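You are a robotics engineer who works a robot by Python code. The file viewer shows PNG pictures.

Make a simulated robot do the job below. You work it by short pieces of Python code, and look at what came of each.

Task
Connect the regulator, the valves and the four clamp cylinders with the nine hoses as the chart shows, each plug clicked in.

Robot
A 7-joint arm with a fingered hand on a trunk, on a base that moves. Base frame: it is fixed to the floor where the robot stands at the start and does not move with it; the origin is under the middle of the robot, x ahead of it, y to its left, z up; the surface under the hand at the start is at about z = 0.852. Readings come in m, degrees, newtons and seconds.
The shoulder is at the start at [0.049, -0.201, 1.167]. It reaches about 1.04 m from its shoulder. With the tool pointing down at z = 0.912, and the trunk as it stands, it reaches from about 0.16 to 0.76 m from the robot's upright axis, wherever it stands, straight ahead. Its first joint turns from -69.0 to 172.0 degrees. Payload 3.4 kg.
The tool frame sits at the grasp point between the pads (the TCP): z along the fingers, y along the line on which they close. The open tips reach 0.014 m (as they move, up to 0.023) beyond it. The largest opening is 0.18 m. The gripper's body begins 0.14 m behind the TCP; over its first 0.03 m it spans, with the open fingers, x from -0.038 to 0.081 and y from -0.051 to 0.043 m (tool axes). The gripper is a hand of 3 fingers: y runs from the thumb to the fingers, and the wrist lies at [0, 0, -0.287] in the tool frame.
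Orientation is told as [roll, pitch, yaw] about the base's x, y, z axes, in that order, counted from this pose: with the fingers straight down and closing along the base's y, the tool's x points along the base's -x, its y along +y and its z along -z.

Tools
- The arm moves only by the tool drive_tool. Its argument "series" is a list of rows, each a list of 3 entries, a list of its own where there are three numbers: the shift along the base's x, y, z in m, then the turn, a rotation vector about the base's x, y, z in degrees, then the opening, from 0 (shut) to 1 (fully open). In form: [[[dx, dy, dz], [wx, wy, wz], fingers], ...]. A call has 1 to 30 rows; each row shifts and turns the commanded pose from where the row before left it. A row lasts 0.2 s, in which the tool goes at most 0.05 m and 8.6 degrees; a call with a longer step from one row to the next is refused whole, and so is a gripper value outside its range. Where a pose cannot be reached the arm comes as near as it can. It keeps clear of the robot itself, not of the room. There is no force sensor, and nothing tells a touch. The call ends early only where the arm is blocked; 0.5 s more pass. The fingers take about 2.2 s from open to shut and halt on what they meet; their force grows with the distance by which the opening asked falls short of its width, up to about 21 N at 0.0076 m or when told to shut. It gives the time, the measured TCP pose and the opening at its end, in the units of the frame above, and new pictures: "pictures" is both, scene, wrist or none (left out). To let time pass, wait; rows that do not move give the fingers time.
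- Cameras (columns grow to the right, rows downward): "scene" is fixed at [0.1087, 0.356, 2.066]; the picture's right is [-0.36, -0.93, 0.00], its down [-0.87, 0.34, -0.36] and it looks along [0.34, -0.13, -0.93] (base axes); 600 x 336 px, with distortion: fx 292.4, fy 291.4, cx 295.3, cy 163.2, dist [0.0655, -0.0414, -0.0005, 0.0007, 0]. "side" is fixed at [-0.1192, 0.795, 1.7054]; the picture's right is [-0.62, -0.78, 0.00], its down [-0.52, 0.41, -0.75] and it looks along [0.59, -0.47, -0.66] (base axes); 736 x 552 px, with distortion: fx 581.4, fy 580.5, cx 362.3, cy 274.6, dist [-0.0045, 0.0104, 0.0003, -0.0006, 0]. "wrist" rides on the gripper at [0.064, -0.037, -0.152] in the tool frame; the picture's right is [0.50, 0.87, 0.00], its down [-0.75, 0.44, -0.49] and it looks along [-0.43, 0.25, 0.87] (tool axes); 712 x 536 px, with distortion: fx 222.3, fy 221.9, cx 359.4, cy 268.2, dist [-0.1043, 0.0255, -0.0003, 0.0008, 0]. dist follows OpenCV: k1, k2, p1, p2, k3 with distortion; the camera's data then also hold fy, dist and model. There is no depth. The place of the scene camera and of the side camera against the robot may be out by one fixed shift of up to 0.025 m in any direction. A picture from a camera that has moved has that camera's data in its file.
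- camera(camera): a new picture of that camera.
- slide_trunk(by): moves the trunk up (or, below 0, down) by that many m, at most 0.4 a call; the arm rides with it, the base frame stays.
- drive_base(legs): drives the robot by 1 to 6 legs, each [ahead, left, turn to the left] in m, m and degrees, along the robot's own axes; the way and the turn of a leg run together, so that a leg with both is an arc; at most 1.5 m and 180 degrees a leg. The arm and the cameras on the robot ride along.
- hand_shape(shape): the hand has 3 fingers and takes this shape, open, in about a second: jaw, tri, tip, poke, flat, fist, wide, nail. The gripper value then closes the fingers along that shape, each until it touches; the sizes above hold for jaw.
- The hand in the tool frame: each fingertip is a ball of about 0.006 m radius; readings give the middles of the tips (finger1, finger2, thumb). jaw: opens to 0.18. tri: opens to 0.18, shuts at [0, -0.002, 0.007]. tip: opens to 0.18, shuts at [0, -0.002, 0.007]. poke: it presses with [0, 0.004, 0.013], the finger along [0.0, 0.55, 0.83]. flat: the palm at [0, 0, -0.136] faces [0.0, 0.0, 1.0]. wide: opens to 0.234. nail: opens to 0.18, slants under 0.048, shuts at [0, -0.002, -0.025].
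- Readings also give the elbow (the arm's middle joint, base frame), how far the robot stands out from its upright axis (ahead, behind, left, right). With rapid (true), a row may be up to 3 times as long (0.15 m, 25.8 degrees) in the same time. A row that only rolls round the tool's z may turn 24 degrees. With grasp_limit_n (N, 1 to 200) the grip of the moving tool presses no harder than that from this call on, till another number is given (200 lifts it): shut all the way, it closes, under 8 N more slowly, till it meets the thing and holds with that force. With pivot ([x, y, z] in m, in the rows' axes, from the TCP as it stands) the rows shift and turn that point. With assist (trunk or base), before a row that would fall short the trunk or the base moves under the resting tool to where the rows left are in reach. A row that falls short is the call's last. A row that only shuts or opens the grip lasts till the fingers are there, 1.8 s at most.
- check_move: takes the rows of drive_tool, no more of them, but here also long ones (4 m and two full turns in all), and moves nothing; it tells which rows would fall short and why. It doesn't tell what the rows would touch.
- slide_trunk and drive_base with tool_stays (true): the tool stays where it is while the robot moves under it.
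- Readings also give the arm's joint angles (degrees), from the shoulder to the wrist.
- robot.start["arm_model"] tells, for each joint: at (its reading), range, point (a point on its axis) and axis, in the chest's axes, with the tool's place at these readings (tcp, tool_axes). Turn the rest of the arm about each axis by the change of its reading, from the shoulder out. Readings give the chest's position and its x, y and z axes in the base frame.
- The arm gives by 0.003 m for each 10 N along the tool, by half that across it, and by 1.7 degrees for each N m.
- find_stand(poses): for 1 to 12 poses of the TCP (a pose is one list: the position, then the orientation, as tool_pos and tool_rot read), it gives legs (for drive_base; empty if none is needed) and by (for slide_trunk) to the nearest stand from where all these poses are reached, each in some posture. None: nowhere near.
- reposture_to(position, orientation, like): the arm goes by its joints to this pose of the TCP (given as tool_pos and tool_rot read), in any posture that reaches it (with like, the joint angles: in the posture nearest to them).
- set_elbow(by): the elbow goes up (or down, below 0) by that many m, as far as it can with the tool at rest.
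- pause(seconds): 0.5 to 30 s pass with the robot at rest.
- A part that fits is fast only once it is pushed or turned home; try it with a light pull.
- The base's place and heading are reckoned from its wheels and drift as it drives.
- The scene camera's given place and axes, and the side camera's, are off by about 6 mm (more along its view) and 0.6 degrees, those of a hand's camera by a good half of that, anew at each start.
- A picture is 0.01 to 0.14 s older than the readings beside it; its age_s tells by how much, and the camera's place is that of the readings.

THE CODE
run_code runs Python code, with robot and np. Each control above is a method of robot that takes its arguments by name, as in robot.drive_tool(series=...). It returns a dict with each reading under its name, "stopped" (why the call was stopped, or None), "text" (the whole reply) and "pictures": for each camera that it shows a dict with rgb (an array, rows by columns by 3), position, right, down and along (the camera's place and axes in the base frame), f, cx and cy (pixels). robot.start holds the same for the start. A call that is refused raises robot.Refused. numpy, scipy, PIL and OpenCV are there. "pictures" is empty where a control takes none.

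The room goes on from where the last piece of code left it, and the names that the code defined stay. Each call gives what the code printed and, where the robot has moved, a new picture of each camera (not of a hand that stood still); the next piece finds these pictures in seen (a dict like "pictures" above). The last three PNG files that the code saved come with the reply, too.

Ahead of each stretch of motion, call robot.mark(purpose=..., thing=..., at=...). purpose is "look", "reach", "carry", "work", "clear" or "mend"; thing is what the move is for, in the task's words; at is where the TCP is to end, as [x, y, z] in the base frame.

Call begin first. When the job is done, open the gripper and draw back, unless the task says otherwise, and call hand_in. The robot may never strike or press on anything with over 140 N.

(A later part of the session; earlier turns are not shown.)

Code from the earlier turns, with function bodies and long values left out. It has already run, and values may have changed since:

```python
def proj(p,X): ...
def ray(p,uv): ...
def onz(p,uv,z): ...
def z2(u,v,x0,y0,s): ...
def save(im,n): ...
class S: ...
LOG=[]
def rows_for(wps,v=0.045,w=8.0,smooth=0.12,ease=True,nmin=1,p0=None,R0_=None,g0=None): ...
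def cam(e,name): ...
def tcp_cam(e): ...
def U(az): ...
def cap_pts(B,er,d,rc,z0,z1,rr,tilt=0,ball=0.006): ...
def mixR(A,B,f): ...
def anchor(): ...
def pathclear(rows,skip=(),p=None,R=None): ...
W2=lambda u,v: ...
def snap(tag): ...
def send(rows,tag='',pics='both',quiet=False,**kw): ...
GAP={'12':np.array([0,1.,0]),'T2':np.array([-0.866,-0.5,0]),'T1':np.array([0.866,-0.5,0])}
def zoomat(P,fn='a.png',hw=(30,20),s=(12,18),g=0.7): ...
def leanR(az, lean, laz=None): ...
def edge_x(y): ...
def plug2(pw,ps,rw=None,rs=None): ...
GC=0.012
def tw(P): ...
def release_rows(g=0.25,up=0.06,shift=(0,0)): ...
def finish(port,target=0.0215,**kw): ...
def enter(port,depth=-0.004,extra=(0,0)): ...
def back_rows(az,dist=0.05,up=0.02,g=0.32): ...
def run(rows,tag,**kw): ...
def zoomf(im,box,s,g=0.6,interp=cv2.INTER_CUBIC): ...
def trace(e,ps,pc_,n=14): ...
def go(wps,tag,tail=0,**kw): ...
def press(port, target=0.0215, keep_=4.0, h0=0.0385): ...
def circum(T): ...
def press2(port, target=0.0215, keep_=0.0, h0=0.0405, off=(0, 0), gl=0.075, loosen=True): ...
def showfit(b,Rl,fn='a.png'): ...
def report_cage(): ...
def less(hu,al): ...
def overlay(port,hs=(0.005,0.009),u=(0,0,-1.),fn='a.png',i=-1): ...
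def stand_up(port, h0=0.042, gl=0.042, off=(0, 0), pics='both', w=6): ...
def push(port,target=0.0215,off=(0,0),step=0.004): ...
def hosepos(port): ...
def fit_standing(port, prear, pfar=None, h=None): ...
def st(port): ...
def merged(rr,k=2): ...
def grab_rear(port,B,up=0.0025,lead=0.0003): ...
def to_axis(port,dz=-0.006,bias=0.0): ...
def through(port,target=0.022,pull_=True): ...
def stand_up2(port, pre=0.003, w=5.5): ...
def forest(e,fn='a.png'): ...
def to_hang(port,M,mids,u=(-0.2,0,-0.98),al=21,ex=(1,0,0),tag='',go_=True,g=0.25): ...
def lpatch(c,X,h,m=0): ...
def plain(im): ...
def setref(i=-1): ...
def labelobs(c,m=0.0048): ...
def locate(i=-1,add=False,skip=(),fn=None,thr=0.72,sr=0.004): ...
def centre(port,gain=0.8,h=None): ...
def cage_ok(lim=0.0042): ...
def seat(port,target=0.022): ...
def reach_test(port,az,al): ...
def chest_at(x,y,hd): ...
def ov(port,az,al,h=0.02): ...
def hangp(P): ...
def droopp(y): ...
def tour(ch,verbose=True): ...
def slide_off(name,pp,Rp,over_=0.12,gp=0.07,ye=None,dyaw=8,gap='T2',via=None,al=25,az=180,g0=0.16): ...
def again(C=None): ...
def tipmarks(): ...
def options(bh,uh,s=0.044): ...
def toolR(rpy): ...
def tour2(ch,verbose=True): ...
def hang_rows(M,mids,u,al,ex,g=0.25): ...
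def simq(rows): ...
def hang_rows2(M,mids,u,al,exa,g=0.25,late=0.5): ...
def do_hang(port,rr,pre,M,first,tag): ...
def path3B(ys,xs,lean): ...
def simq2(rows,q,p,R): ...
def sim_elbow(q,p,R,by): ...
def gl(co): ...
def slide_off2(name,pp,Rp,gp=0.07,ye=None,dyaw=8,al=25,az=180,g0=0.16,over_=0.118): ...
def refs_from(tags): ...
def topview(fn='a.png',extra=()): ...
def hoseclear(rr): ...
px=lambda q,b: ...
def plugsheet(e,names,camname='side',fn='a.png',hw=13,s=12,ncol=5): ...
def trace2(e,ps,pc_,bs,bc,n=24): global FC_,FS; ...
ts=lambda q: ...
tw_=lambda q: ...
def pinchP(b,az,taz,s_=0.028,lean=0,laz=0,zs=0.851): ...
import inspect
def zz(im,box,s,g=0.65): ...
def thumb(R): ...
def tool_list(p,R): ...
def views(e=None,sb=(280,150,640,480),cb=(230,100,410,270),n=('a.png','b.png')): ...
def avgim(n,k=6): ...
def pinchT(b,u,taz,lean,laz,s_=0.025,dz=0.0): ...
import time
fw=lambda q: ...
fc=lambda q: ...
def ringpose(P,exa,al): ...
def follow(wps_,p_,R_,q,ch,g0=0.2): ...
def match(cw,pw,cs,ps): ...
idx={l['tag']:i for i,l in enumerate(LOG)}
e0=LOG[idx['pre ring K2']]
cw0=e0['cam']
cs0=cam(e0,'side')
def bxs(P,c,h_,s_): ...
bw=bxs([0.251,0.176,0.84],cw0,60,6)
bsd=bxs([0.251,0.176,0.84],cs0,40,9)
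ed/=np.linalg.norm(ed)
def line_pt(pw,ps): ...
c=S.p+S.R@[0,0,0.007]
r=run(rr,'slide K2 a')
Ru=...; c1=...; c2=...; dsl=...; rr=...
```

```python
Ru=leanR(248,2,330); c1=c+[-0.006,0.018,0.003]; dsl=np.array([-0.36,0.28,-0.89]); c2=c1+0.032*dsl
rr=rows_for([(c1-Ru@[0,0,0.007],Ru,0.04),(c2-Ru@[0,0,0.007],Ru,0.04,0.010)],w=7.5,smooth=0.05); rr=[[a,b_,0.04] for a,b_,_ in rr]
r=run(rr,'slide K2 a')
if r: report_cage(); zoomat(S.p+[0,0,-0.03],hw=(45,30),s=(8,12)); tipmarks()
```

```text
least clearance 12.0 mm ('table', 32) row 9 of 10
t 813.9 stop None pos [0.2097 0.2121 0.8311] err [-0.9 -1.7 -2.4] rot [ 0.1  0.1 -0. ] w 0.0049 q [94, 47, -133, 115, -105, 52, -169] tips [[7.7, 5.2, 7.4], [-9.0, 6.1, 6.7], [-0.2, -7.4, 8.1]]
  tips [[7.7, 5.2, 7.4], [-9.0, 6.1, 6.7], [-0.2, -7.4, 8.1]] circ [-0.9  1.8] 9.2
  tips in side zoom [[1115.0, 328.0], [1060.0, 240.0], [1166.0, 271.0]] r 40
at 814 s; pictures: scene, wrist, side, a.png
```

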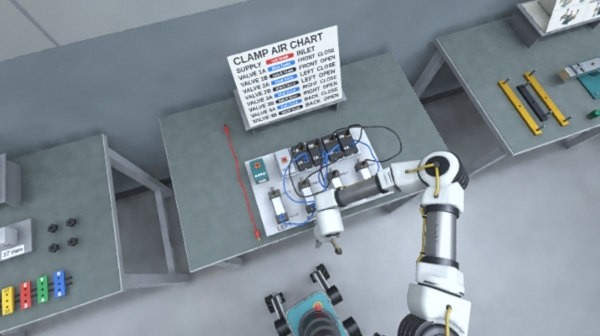

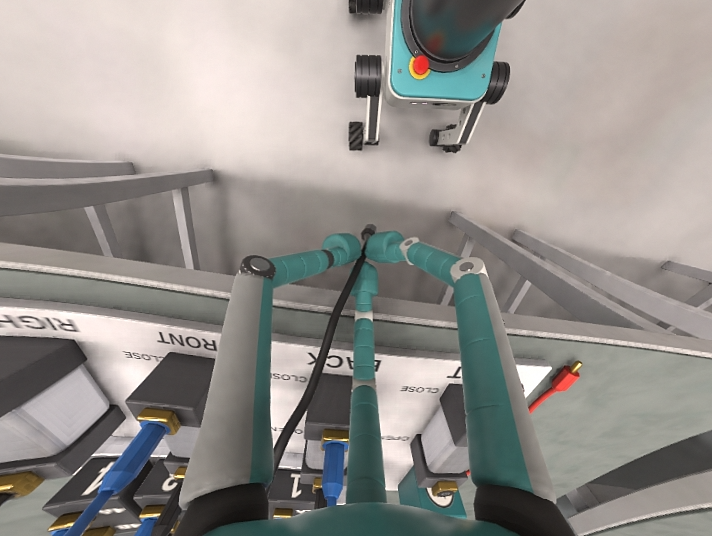

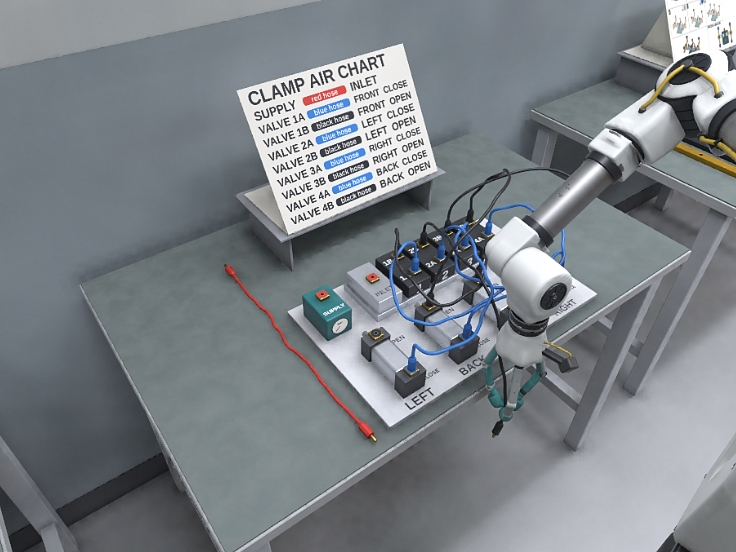

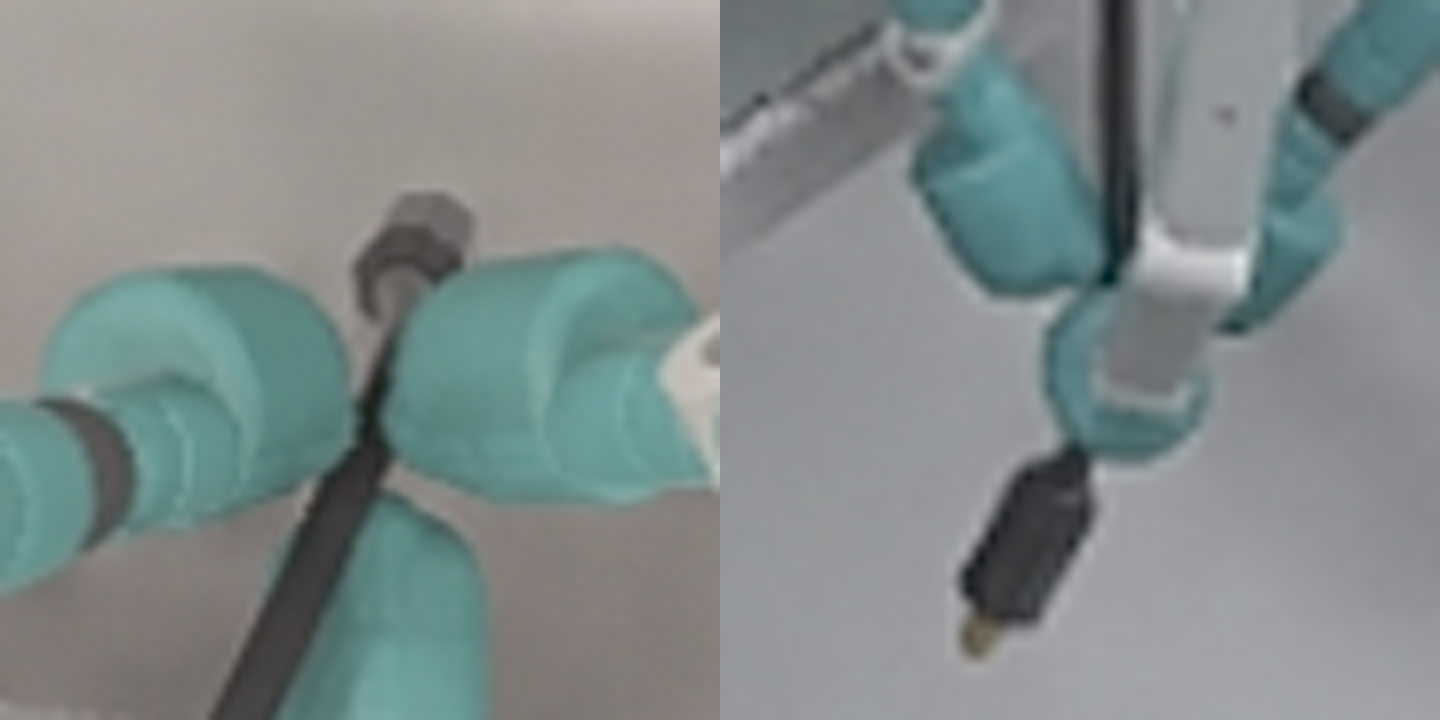

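```python
S.az0,S.pit0=100,75; bh,uh=plug2((440,222),(977,635),rw=(402,285),rs=(1070,460))
e=LOG[-1]; p,R=e['tcp']; c=p+R@[-0.0009,0.0018,0.007]; tgt=bh-0.0438*uh; print('ring',c,'target',tgt,tgt-c,np.linalg.norm(tgt-c),'in tool',R.T@uh, np.degrees(np.arccos(R[:,2]@uh)))
views(n=('b.png','c.png'))
```

```text
ball [0.2112 0.226  0.7434] az 67 pitch 78 res [0.1, 0.1, 0.3, -0.1, -0.3, 0.7, 0.4, 1.3, -0.5, 0.1]
ring [0.213  0.2134 0.8251] target [0.2075 0.2173 0.7862] [-0.0055  0.0038 -0.039 ] 0.03955782366087123 in tool [-0.035   0.2084  0.9774] 12.19984577428643
at 814 s; pictures: b.png, c.png
```

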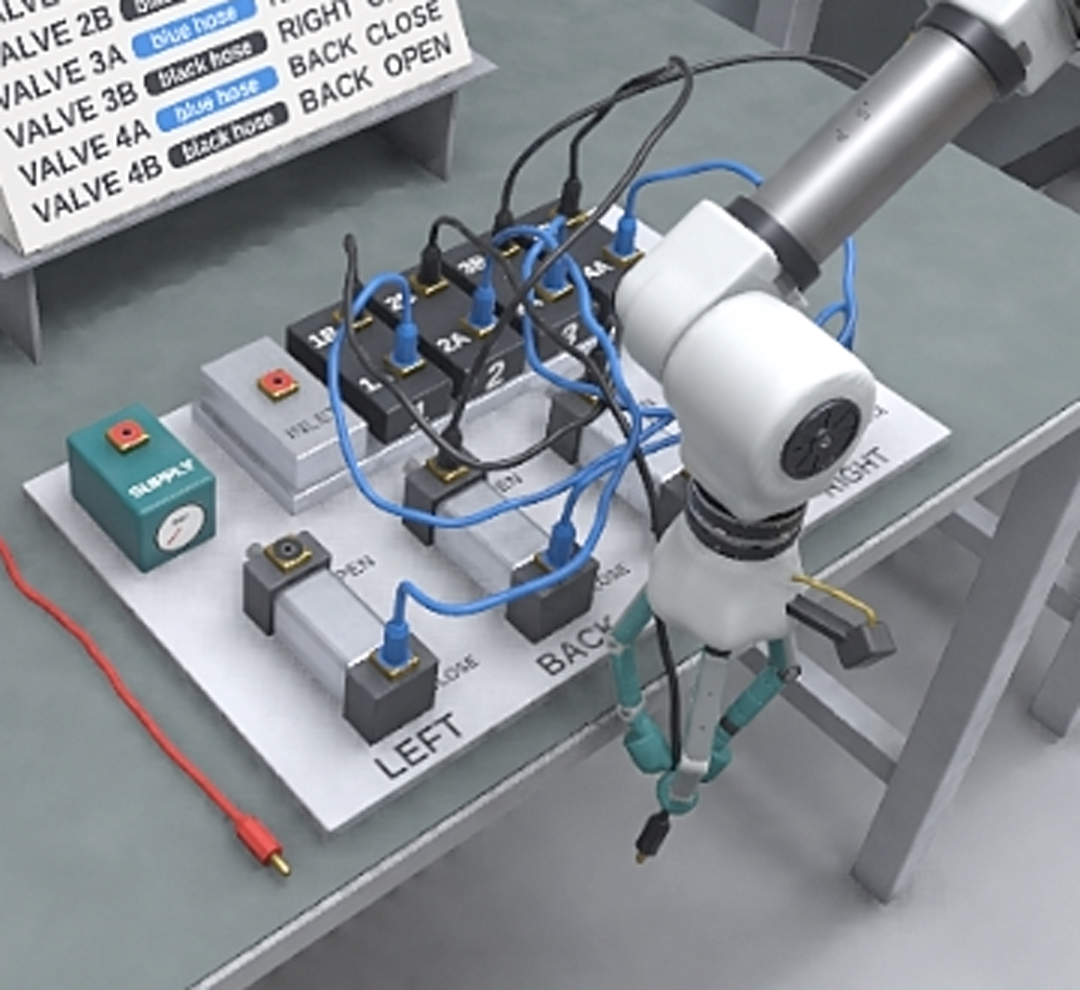

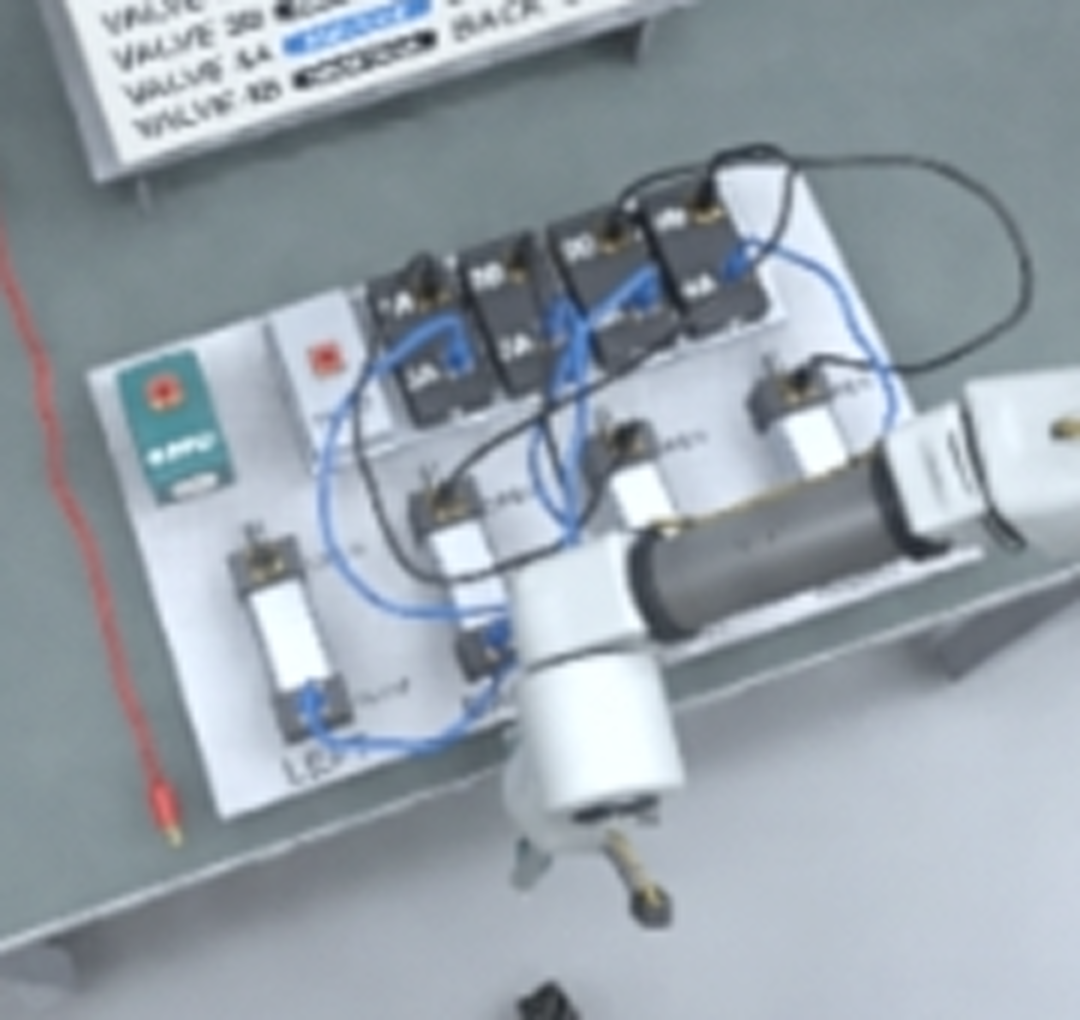

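```python
r=send([[[0,0,0],[0,0,0],0.0572],[(0.004*dsl).tolist(),[0,0,0],0.0572]],'slide K2 b'); report_cage(); zoomat(S.p+[0,0,-0.03],hw=(45,30),s=(8,12)); tipmarks()
```

```text
t 815.3 stop None pos [0.2084 0.2139 0.8282] err [-0.7 -1.  -1.7] rot [ 0.1  0.1 -0. ] w 0.0092 q [94, 46, -133, 115, -105, 52, -169] tips [[10.4, 5.4, 7.0], [-10.3, 5.8, 6.9], [-0.4, -10.7, 8.0]]
  tips [[10.4, 5.4, 7.0], [-10.3, 5.8, 6.9], [-0.4, -10.7, 8.0]] circ [-0.   0.7] 11.4
  tips in side zoom [[1128.0, 347.0], [1062.0, 239.0], [1190.0, 270.0]] r 40
at 816 s; pictures: scene, wrist, side, a.png
```

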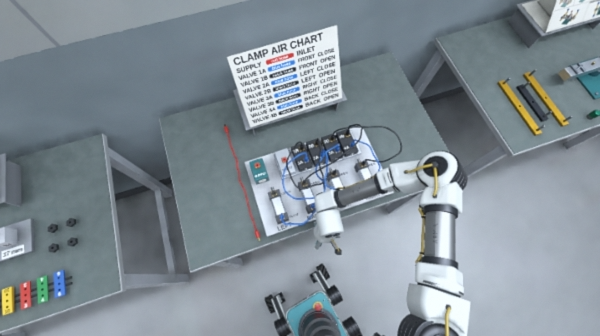

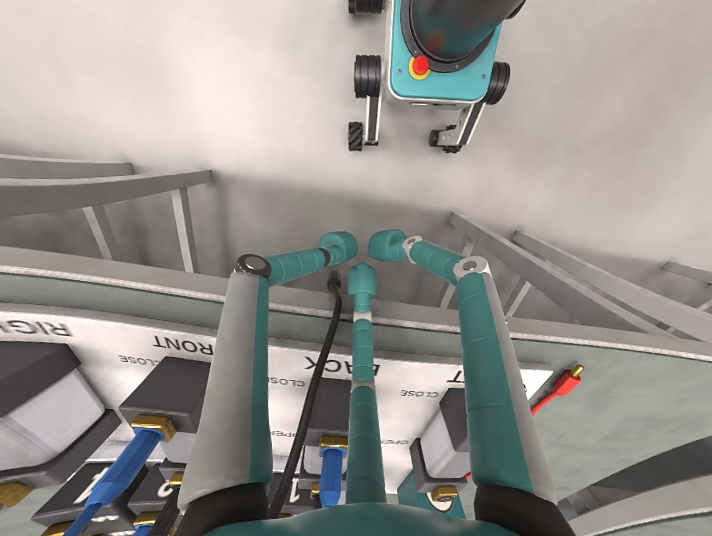

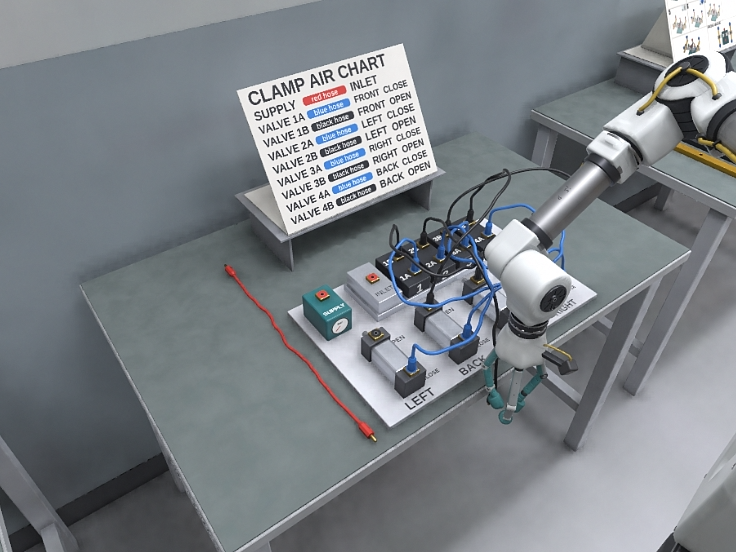

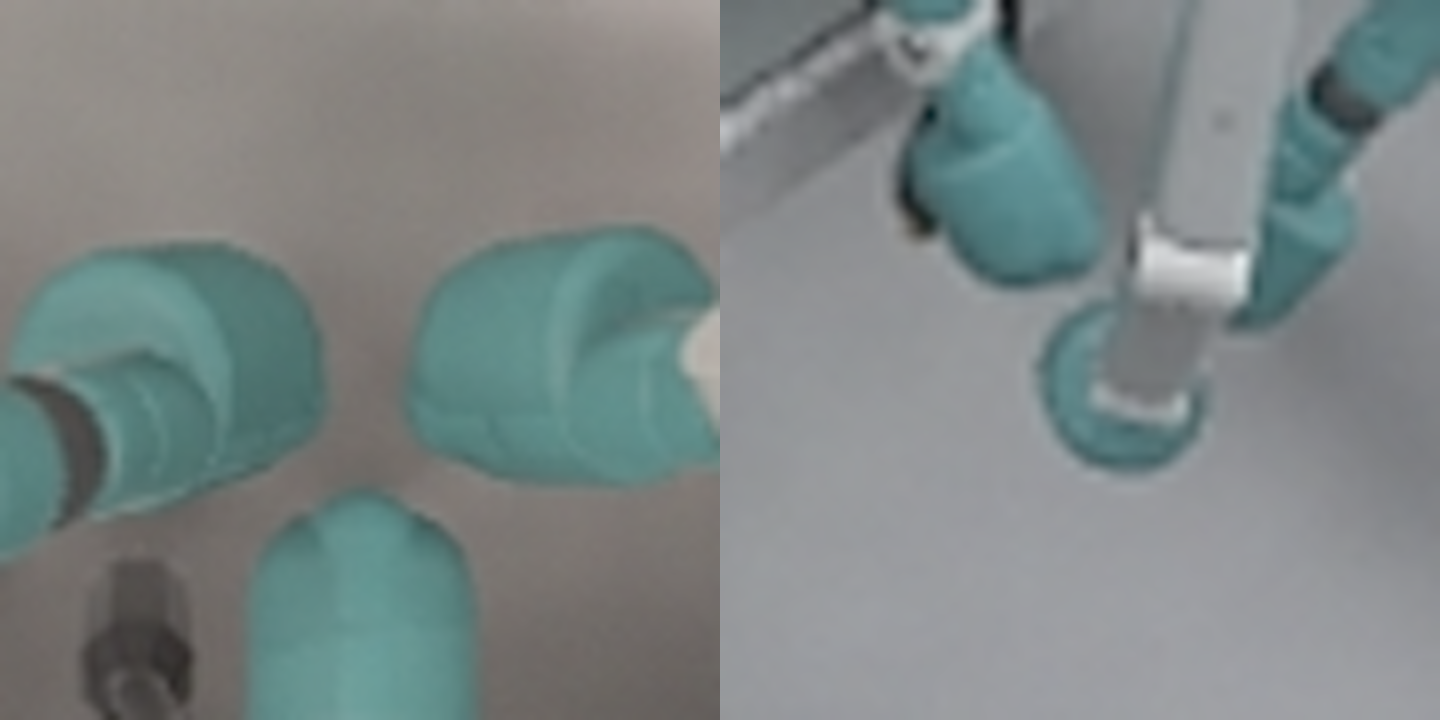

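```python
time.sleep(2.5); S.C0=np.array([0.245,0.195,0.80]); again(); tipmarks(); views(n=('b.png','c.png'))
```

```text
tips in side zoom [[1212.0, 563.0], [1146.0, 455.0], [1274.0, 486.0]] r 40
at 816 s; pictures: a.png, b.png, c.png
```

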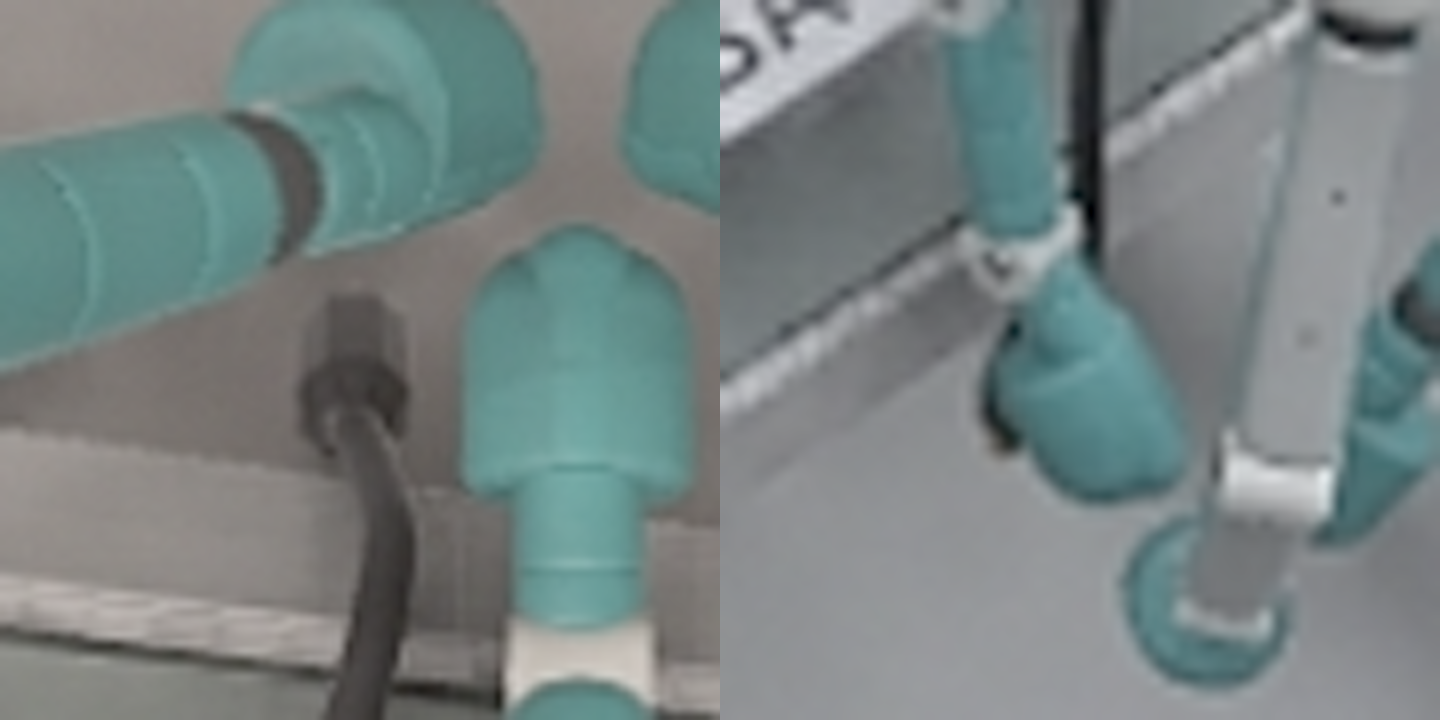

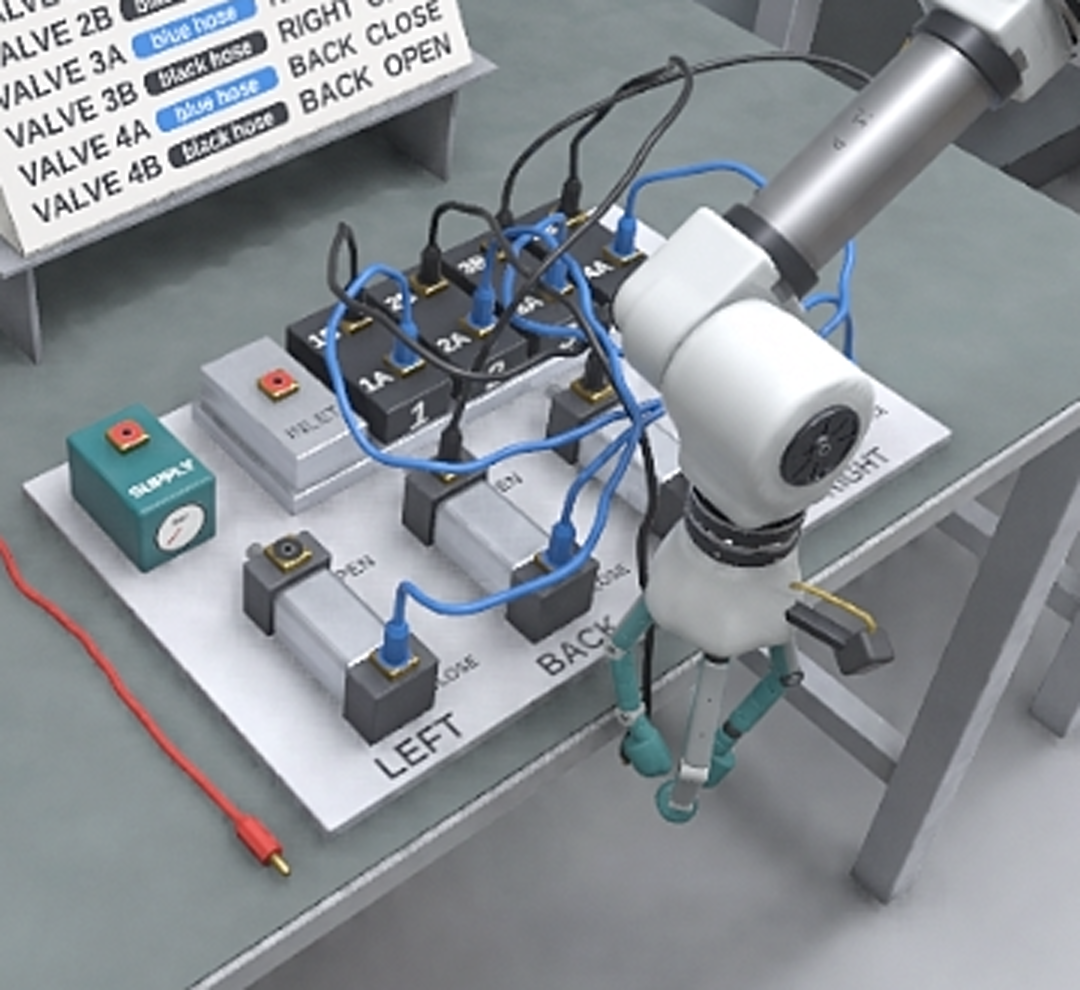

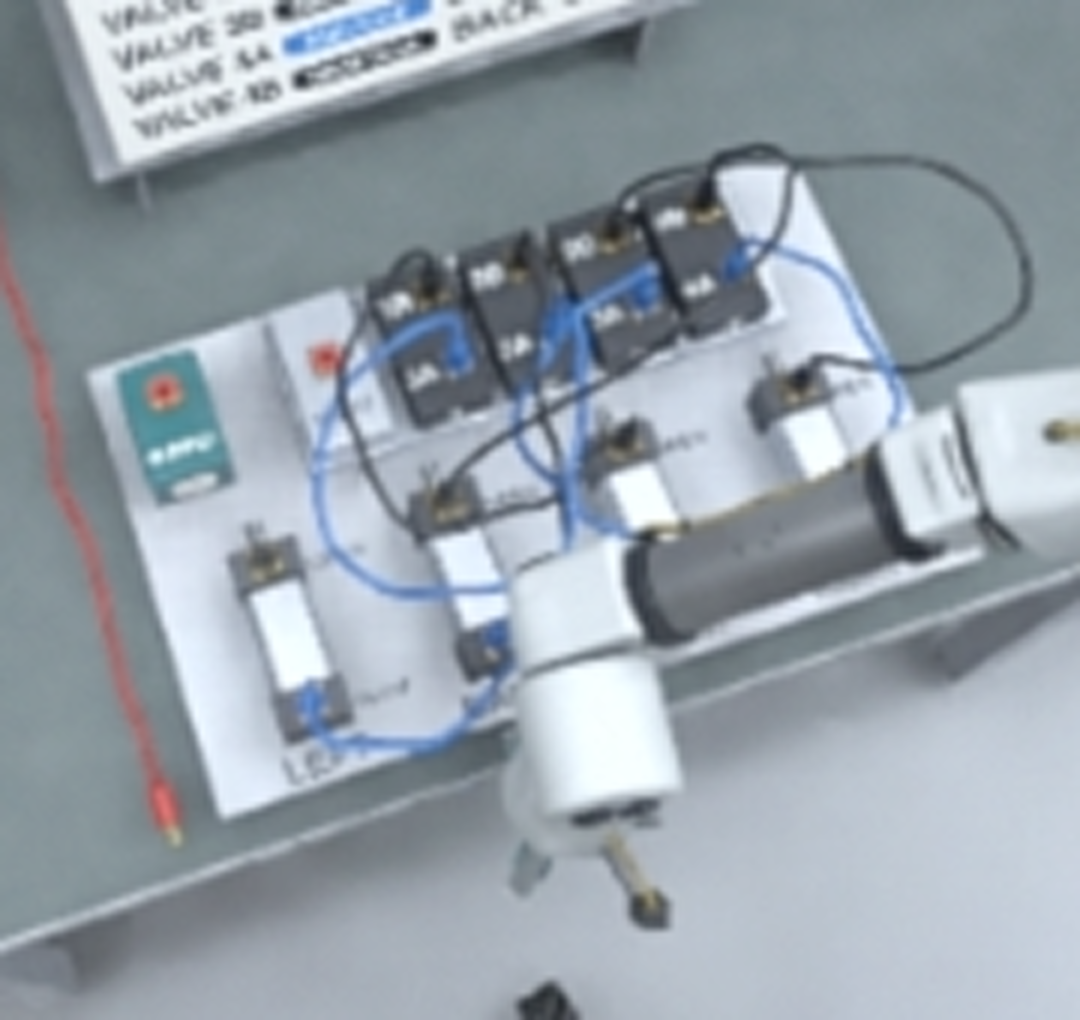

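```python
S.az0,S.pit0=20,78; bh,uh=plug2((354,322),(1003,440),rw=(355,420),rs=None)
e=LOG[-1]; cw=e['cam']; cs=cam(e,'side')
XK=match(cw,[(355,420),(375,480),(388,550),(380,620),(358,715)],cs,[(1090,245),(1087,190),(1088,120),(1090,50),(1092,5)]); print(XK.round(4))
print('shoulder',bh-0.0438*uh,uh,'edge',edge_x(bh[1]))
# where the wrist camera puts the table's edge lines, taking z as known
for q,z in (((100,655),0.841),((450,690),0.841),((100,622),0.838),((100,585),0.838),((450,650),0.838),((100,440),0.80),((440,490),0.80)): print(q,z,onz(cw,W2(*q),z)[0].round(4))
```

```text
ball [0.2595 0.1916 0.7636] az -14 pitch 76 res [0.1, -0.3, -0.2, -0.6, -0.0, -0.0, -0.6, -0.1]
[[ 0.2479  0.1993  0.8323  0.0156]
 [ 0.2509  0.199   0.8425  0.0074]
 [ 0.2539  0.1973  0.8524  3.5473]
 [ 0.2555  0.1952  0.8578 13.9623]
 [ 0.2563  0.1939  0.8615 20.6381]]
shoulder [0.2493 0.194  0.8061] [ 0.2316 -0.0564 -0.9712] edge 0.255547530101487
(100, 655) 0.841 [0.2576 0.1718 0.841 ]
(450, 690) 0.841 [0.2574 0.2071 0.841 ]
(100, 622) 0.838 [0.2559 0.1712 0.838 ]
(100, 585) 0.838 [0.2511 0.1711 0.838 ]
(450, 650) 0.838 [0.2547 0.2067 0.838 ]
(100, 440) 0.8 [0.2595 0.1636 0.8   ]
(440, 490) 0.8 [0.2612 0.205  0.8   ]
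at 816 s; pictures: none, as the robot has not moved
```

```python
zoomat([0.252,0.195,0.865],hw=(72,40),s=(5,9)); tipmarks()
```

```text
tips in side zoom [[1152.0, 728.0], [1102.0, 648.0], [1198.0, 670.0]] r 30
at 816 s; pictures: a.png
```

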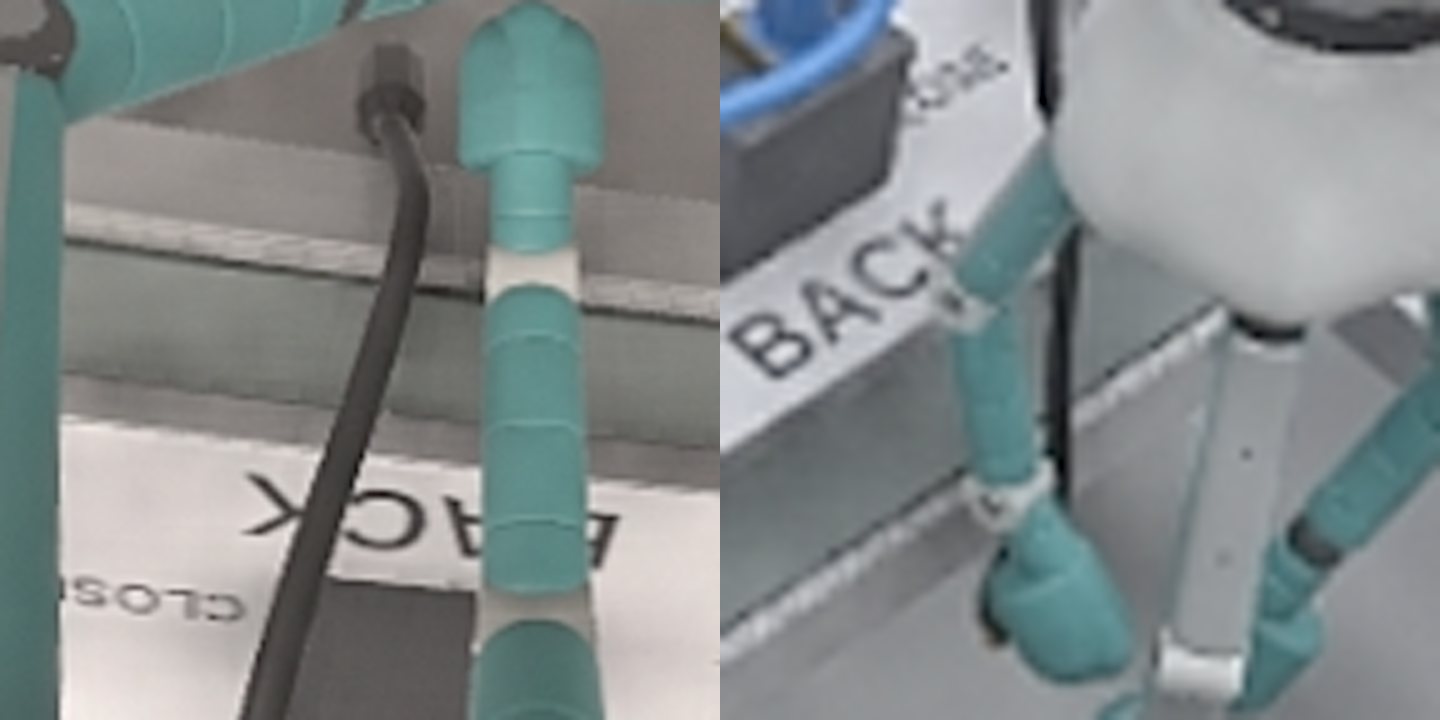

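```python
e=LOG[-1]; cw=e['cam']; cs=cam(e,'side')
XK=match(cw,[(390,125),(408,165),(413,210),(400,280),(372,365),(335,475),(300,590),(265,715)],cs,[(1060,480),(1059,430),(1060,380),(1062,330),(1064,280),(1064,240),(1047,100)]); print(XK.round(4))
anchor()
Pr=np.array([np.interp(0.863,XK[:-1,2],XK[:-1,k]) for k in range(3)]); print(Pr)
exa=-27; pr,Rr=ringpose(Pr,exa,22); pre=pr-0.026*U(exa)+[0,0,0.008]
r1=rows_for([(pre,Rr,0.15,0.015),(pr-0.008*U(exa)+[0,0,0.002],Rr,0.15,0.012),(pr,Rr,0.13,0.007)],smooth=0.06); pathclear(r1)
Ru=leanR(250,3,150); c1=Pr+[-0.033,0.016,-0.008]; dsl=np.array([-0.36,0.26,-0.895]); c2=c1+0.06*dsl
r2=rows_for([(c1-Ru@[0,0,0.007],Ru,0.052,0.012),(c2-Ru@[0,0,0.007],Ru,0.052,0.012)],w=7.5,smooth=0.05,p0=pr,R0_=Rr,g0=0.052); pathclear(r2,p=pr,R=Rr)
print(len(r1),len(r2),robot.check_move(series=r1+r2)['text'][:300]); print(simq(r1+r2)[0][[len(r1)-1,-1]].round())
```

```text
[[ 0.2483  0.1996  0.8352  0.0106]
 [ 0.252   0.1985  0.8469  0.1649]
 [ 0.2559  0.1964  0.8578  0.112 ]
 [ 0.2596  0.1941  0.8684  0.0691]
 [ 0.2631  0.1921  0.8791  0.0112]
 [ 0.2662  0.1906  0.8876  0.1242]
 [ 0.282   0.184   0.9036 10.3666]]
[0.2577 0.1953 0.863 ]
  least clearance 13.4 mm ('table', 31) row 0 of 9
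  least clearance 10.1 mm ('table', 32) row 7 of 10
9 10 every row is in reach
fingertips at the last pose, as now bent (base frame): [[0.199, 0.236, 0.8], [0.217, 0.23, 0.801], [0.202, 0.217, 0.799]]
[[ 100.   36. -135.  126. -128.   69. -164.]
 [  88.   43. -129.  116. -115.   57. -160.]]
at 816 s; pictures: scene, wrist, side
```

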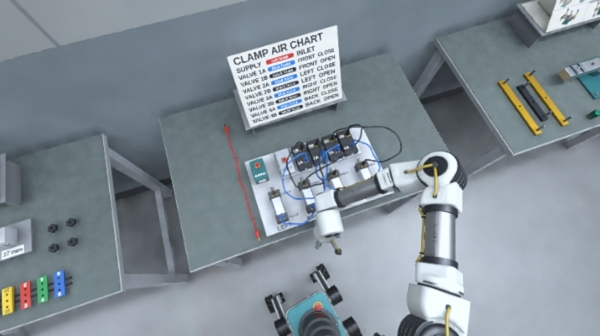

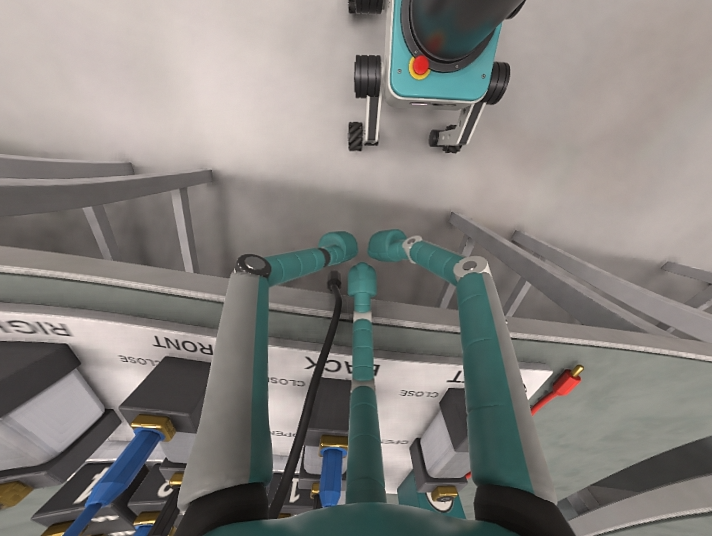

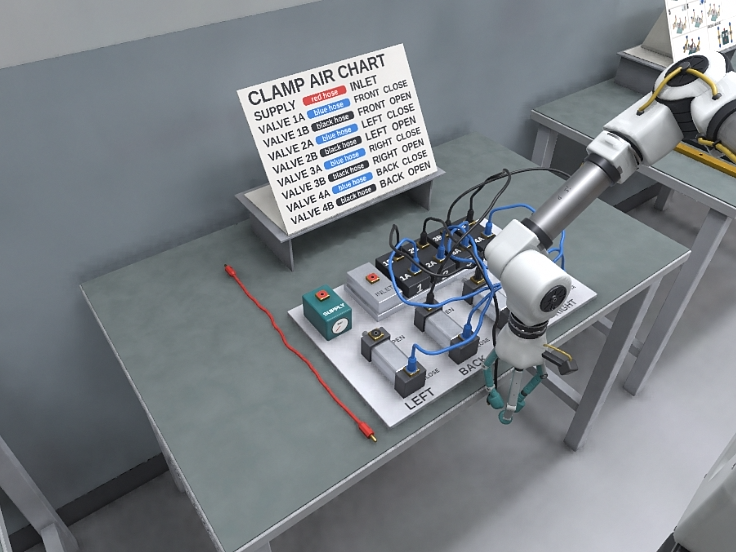

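```python
r1=rows_for([(S.p+[0.004,0,0.036],mixR(S.R,Rr,0.6),0.12,0.015),(pre,Rr,0.15,0.015),(pr-0.008*U(exa)+[0,0,0.002],Rr,0.15,0.012),(pr,Rr,0.13,0.007)],smooth=0.06)
r2=[[a,b_,0.051] for a,b_,_ in r2]
robot.mark(purpose='mend',thing='hanging black hose from 2B, slide down to its plug',at=(c2-Ru@[0,0,0.007]).tolist())
r=run(r1+[[[0,0,0],[0,0,0],0.12],[[0,0,0],[0,0,0],0.051]]+r2[:6],'ringed K2 b')
if r: report_cage(); zoomat(S.p+[0,0,-0.03],hw=(45,30),s=(8,12)); tipmarks()
```

```text
least clearance 14.5 mm ('table', 24) row 12 of 17
t 820.3 stop None pos [0.2173 0.2172 0.8445] err [-0.6  1.  -1.2] rot [-0.1 -0.2  0.1] w 0.0084 q [96, 44, -132, 118, -110, 56, -162] tips [[10.4, 5.4, 7.0], [-9.2, 4.4, 6.9], [-0.4, -10.7, 8.0]]
  tips [[10.4, 5.4, 7.0], [-9.2, 4.4, 6.9], [-0.4, -10.7, 8.0]] circ [0.8 0.1] 10.9
  tips in side zoom [[1099.0, 354.0], [1044.0, 244.0], [1160.0, 270.0]] r 40
at 820 s; pictures: scene, wrist, side, a.png
```

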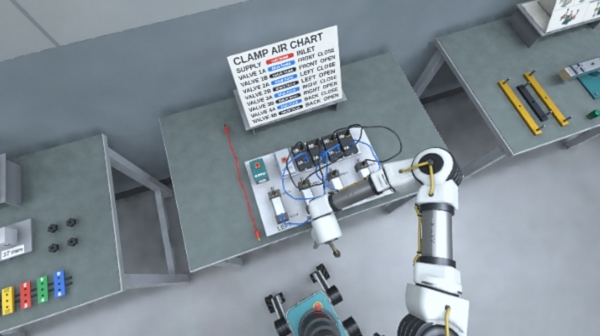

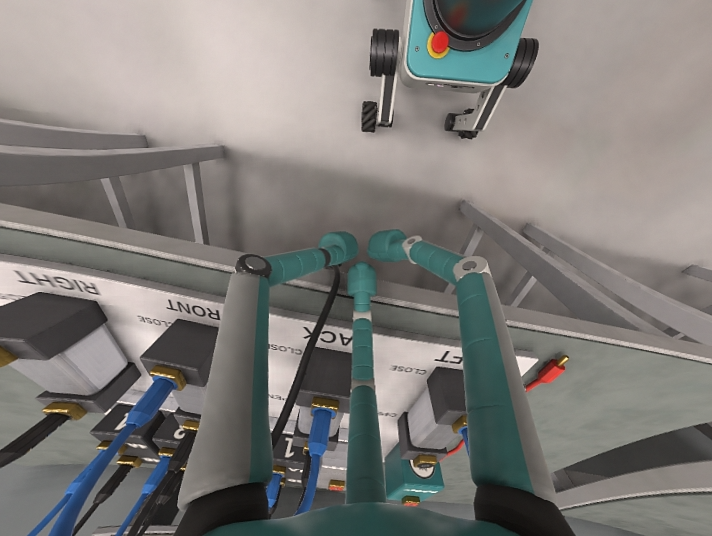

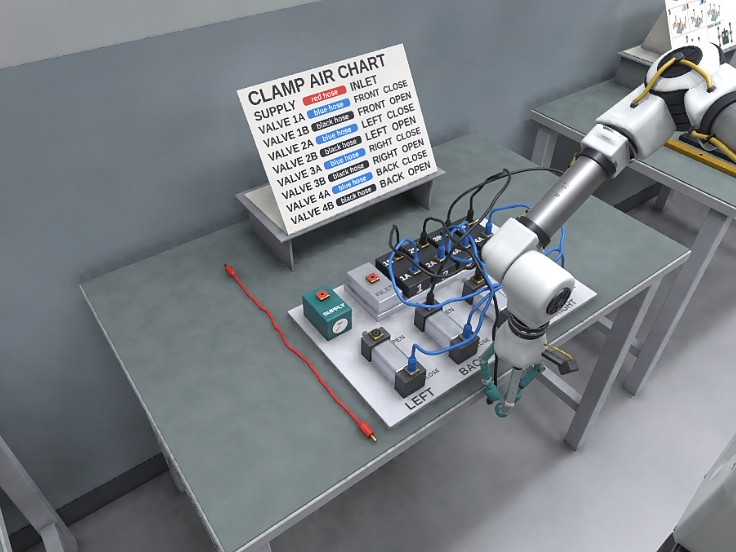

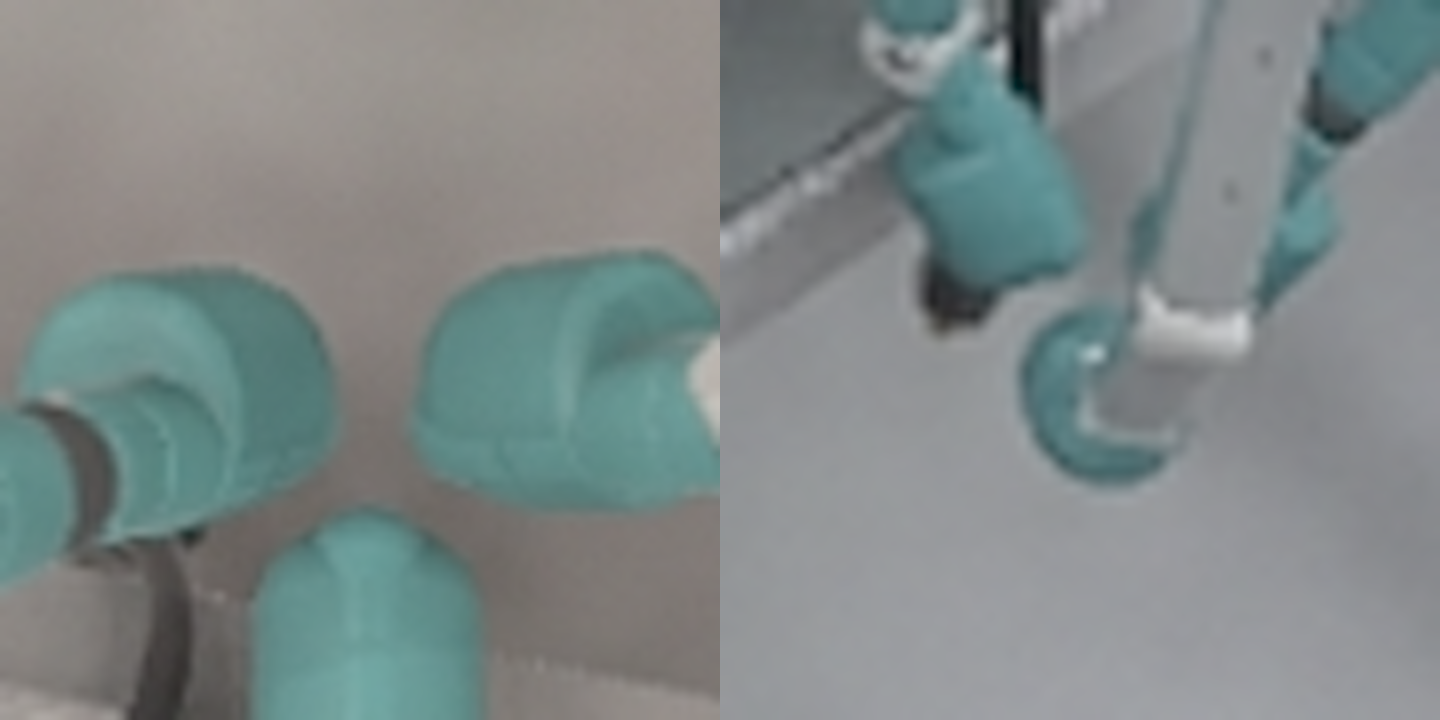

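```python
time.sleep(1.0); e=snap('K2 rest'); e['cam']=cam(e,'wrist'); e['tcp']=tcp_cam(e); zoomat([0.254,0.195,0.86],hw=(72,40),s=(5,9))
for P in XK[:6,:3]:
    print(((proj(e['cam'],P)[0]+.5-S.bx[0][:2])*5).round(0),((proj(cam(e,'side'),P)[0]+.5-S.bx[1][:2])*9+[720,0]).round(0))
```

```text
[418. 249.] [1079.  472.]
[400. 306.] [1078.  422.]
[375. 366.] [1078.  371.]
[347. 427.] [1081.  321.]
[318. 494.] [1082.  272.]
[295. 552.] [1083.  231.]
at 820 s; pictures: a.png
```

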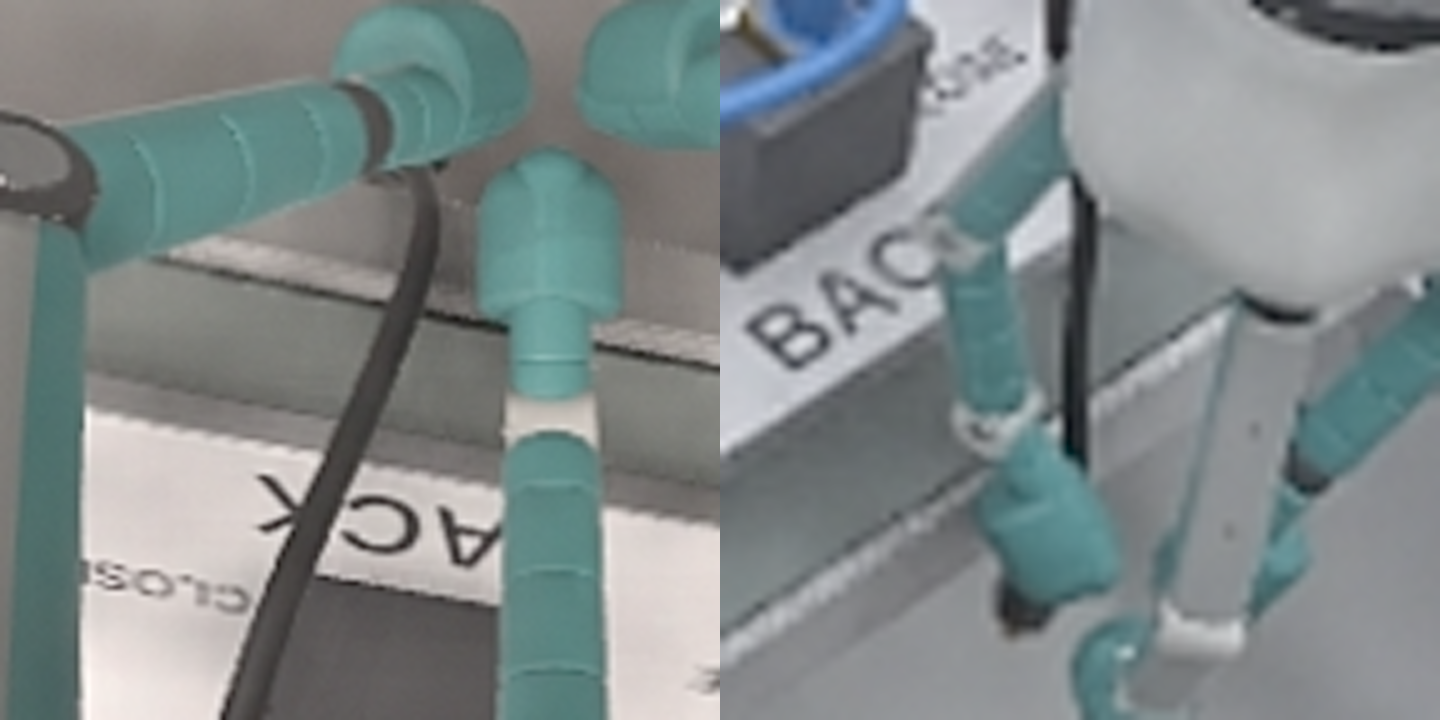

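```python
anchor(); Pr=np.array([np.interp(0.854,XK[:-1,2],XK[:-1,k]) for k in range(3)])
exa=-27; pr,Rr=ringpose(Pr,exa,22); pre=pr-0.024*U(exa)+[0,0,0.009]
r1=rows_for([(S.p+[0.002,-0.002,0.018],mixR(S.R,Rr,0.6),0.12,0.015),(pre,Rr,0.15,0.015),(pr-0.008*U(exa)+[0,0,0.002],Rr,0.15,0.012),(pr,Rr,0.13,0.007)],smooth=0.06)
Rl_=leanR(268,18,150)
r2=rows_for([(pr+[-0.018,0.008,0.02],Rr,GC,0.012),(pr+[-0.016,0.016,0.075],Rl_,GC,0.02),(pr+[-0.004,0.018,0.094],Rl_,GC,0.012)],smooth=0.08,p0=pr,R0_=Rr,g0=GC); r2=[[a,b_,GC] for a,b_,_ in r2]
robot.mark(purpose='mend',thing='hanging black hose from 2B, lift its plug onto the table rim',at=(pr+[-0.004,0.018,0.094]).tolist())
r=run(r1+[[[0,0,0],[0,0,0],0.12],[[0,0,0],[0,0,0],GC]]+r2,'K2 lifted')
if r: report_cage(); zoomat(S.p+[0,0,-0.06],hw=(45,30),s=(8,12)); tipmarks(); views(n=('b.png','c.png'))
```

```text
least clearance 8.8 mm ('table', 24) row 9 of 19
t 825.4 stop None pos [0.2497 0.2174 0.9542] err [ 1.5  1.1 -0.3] rot [0.2 0.1 0. ] w 0.0002 q [111, 38, -131, 129, -111, 69, -167] tips [[5.4, 1.6, 8.5], [-7.4, 7.5, 8.0], [0.4, -5.8, 7.7]]
  tips [[5.4, 1.6, 8.5], [-7.4, 7.5, 8.0], [0.4, -5.8, 7.7]] circ [-2.4  1.5] 7.8
  tips in side zoom [[1143.0, 151.0], [1053.0, 102.0], [1159.0, 94.0]] r 43
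at 826 s; pictures: scene, wrist, side, a.png, b.png, c.png
```

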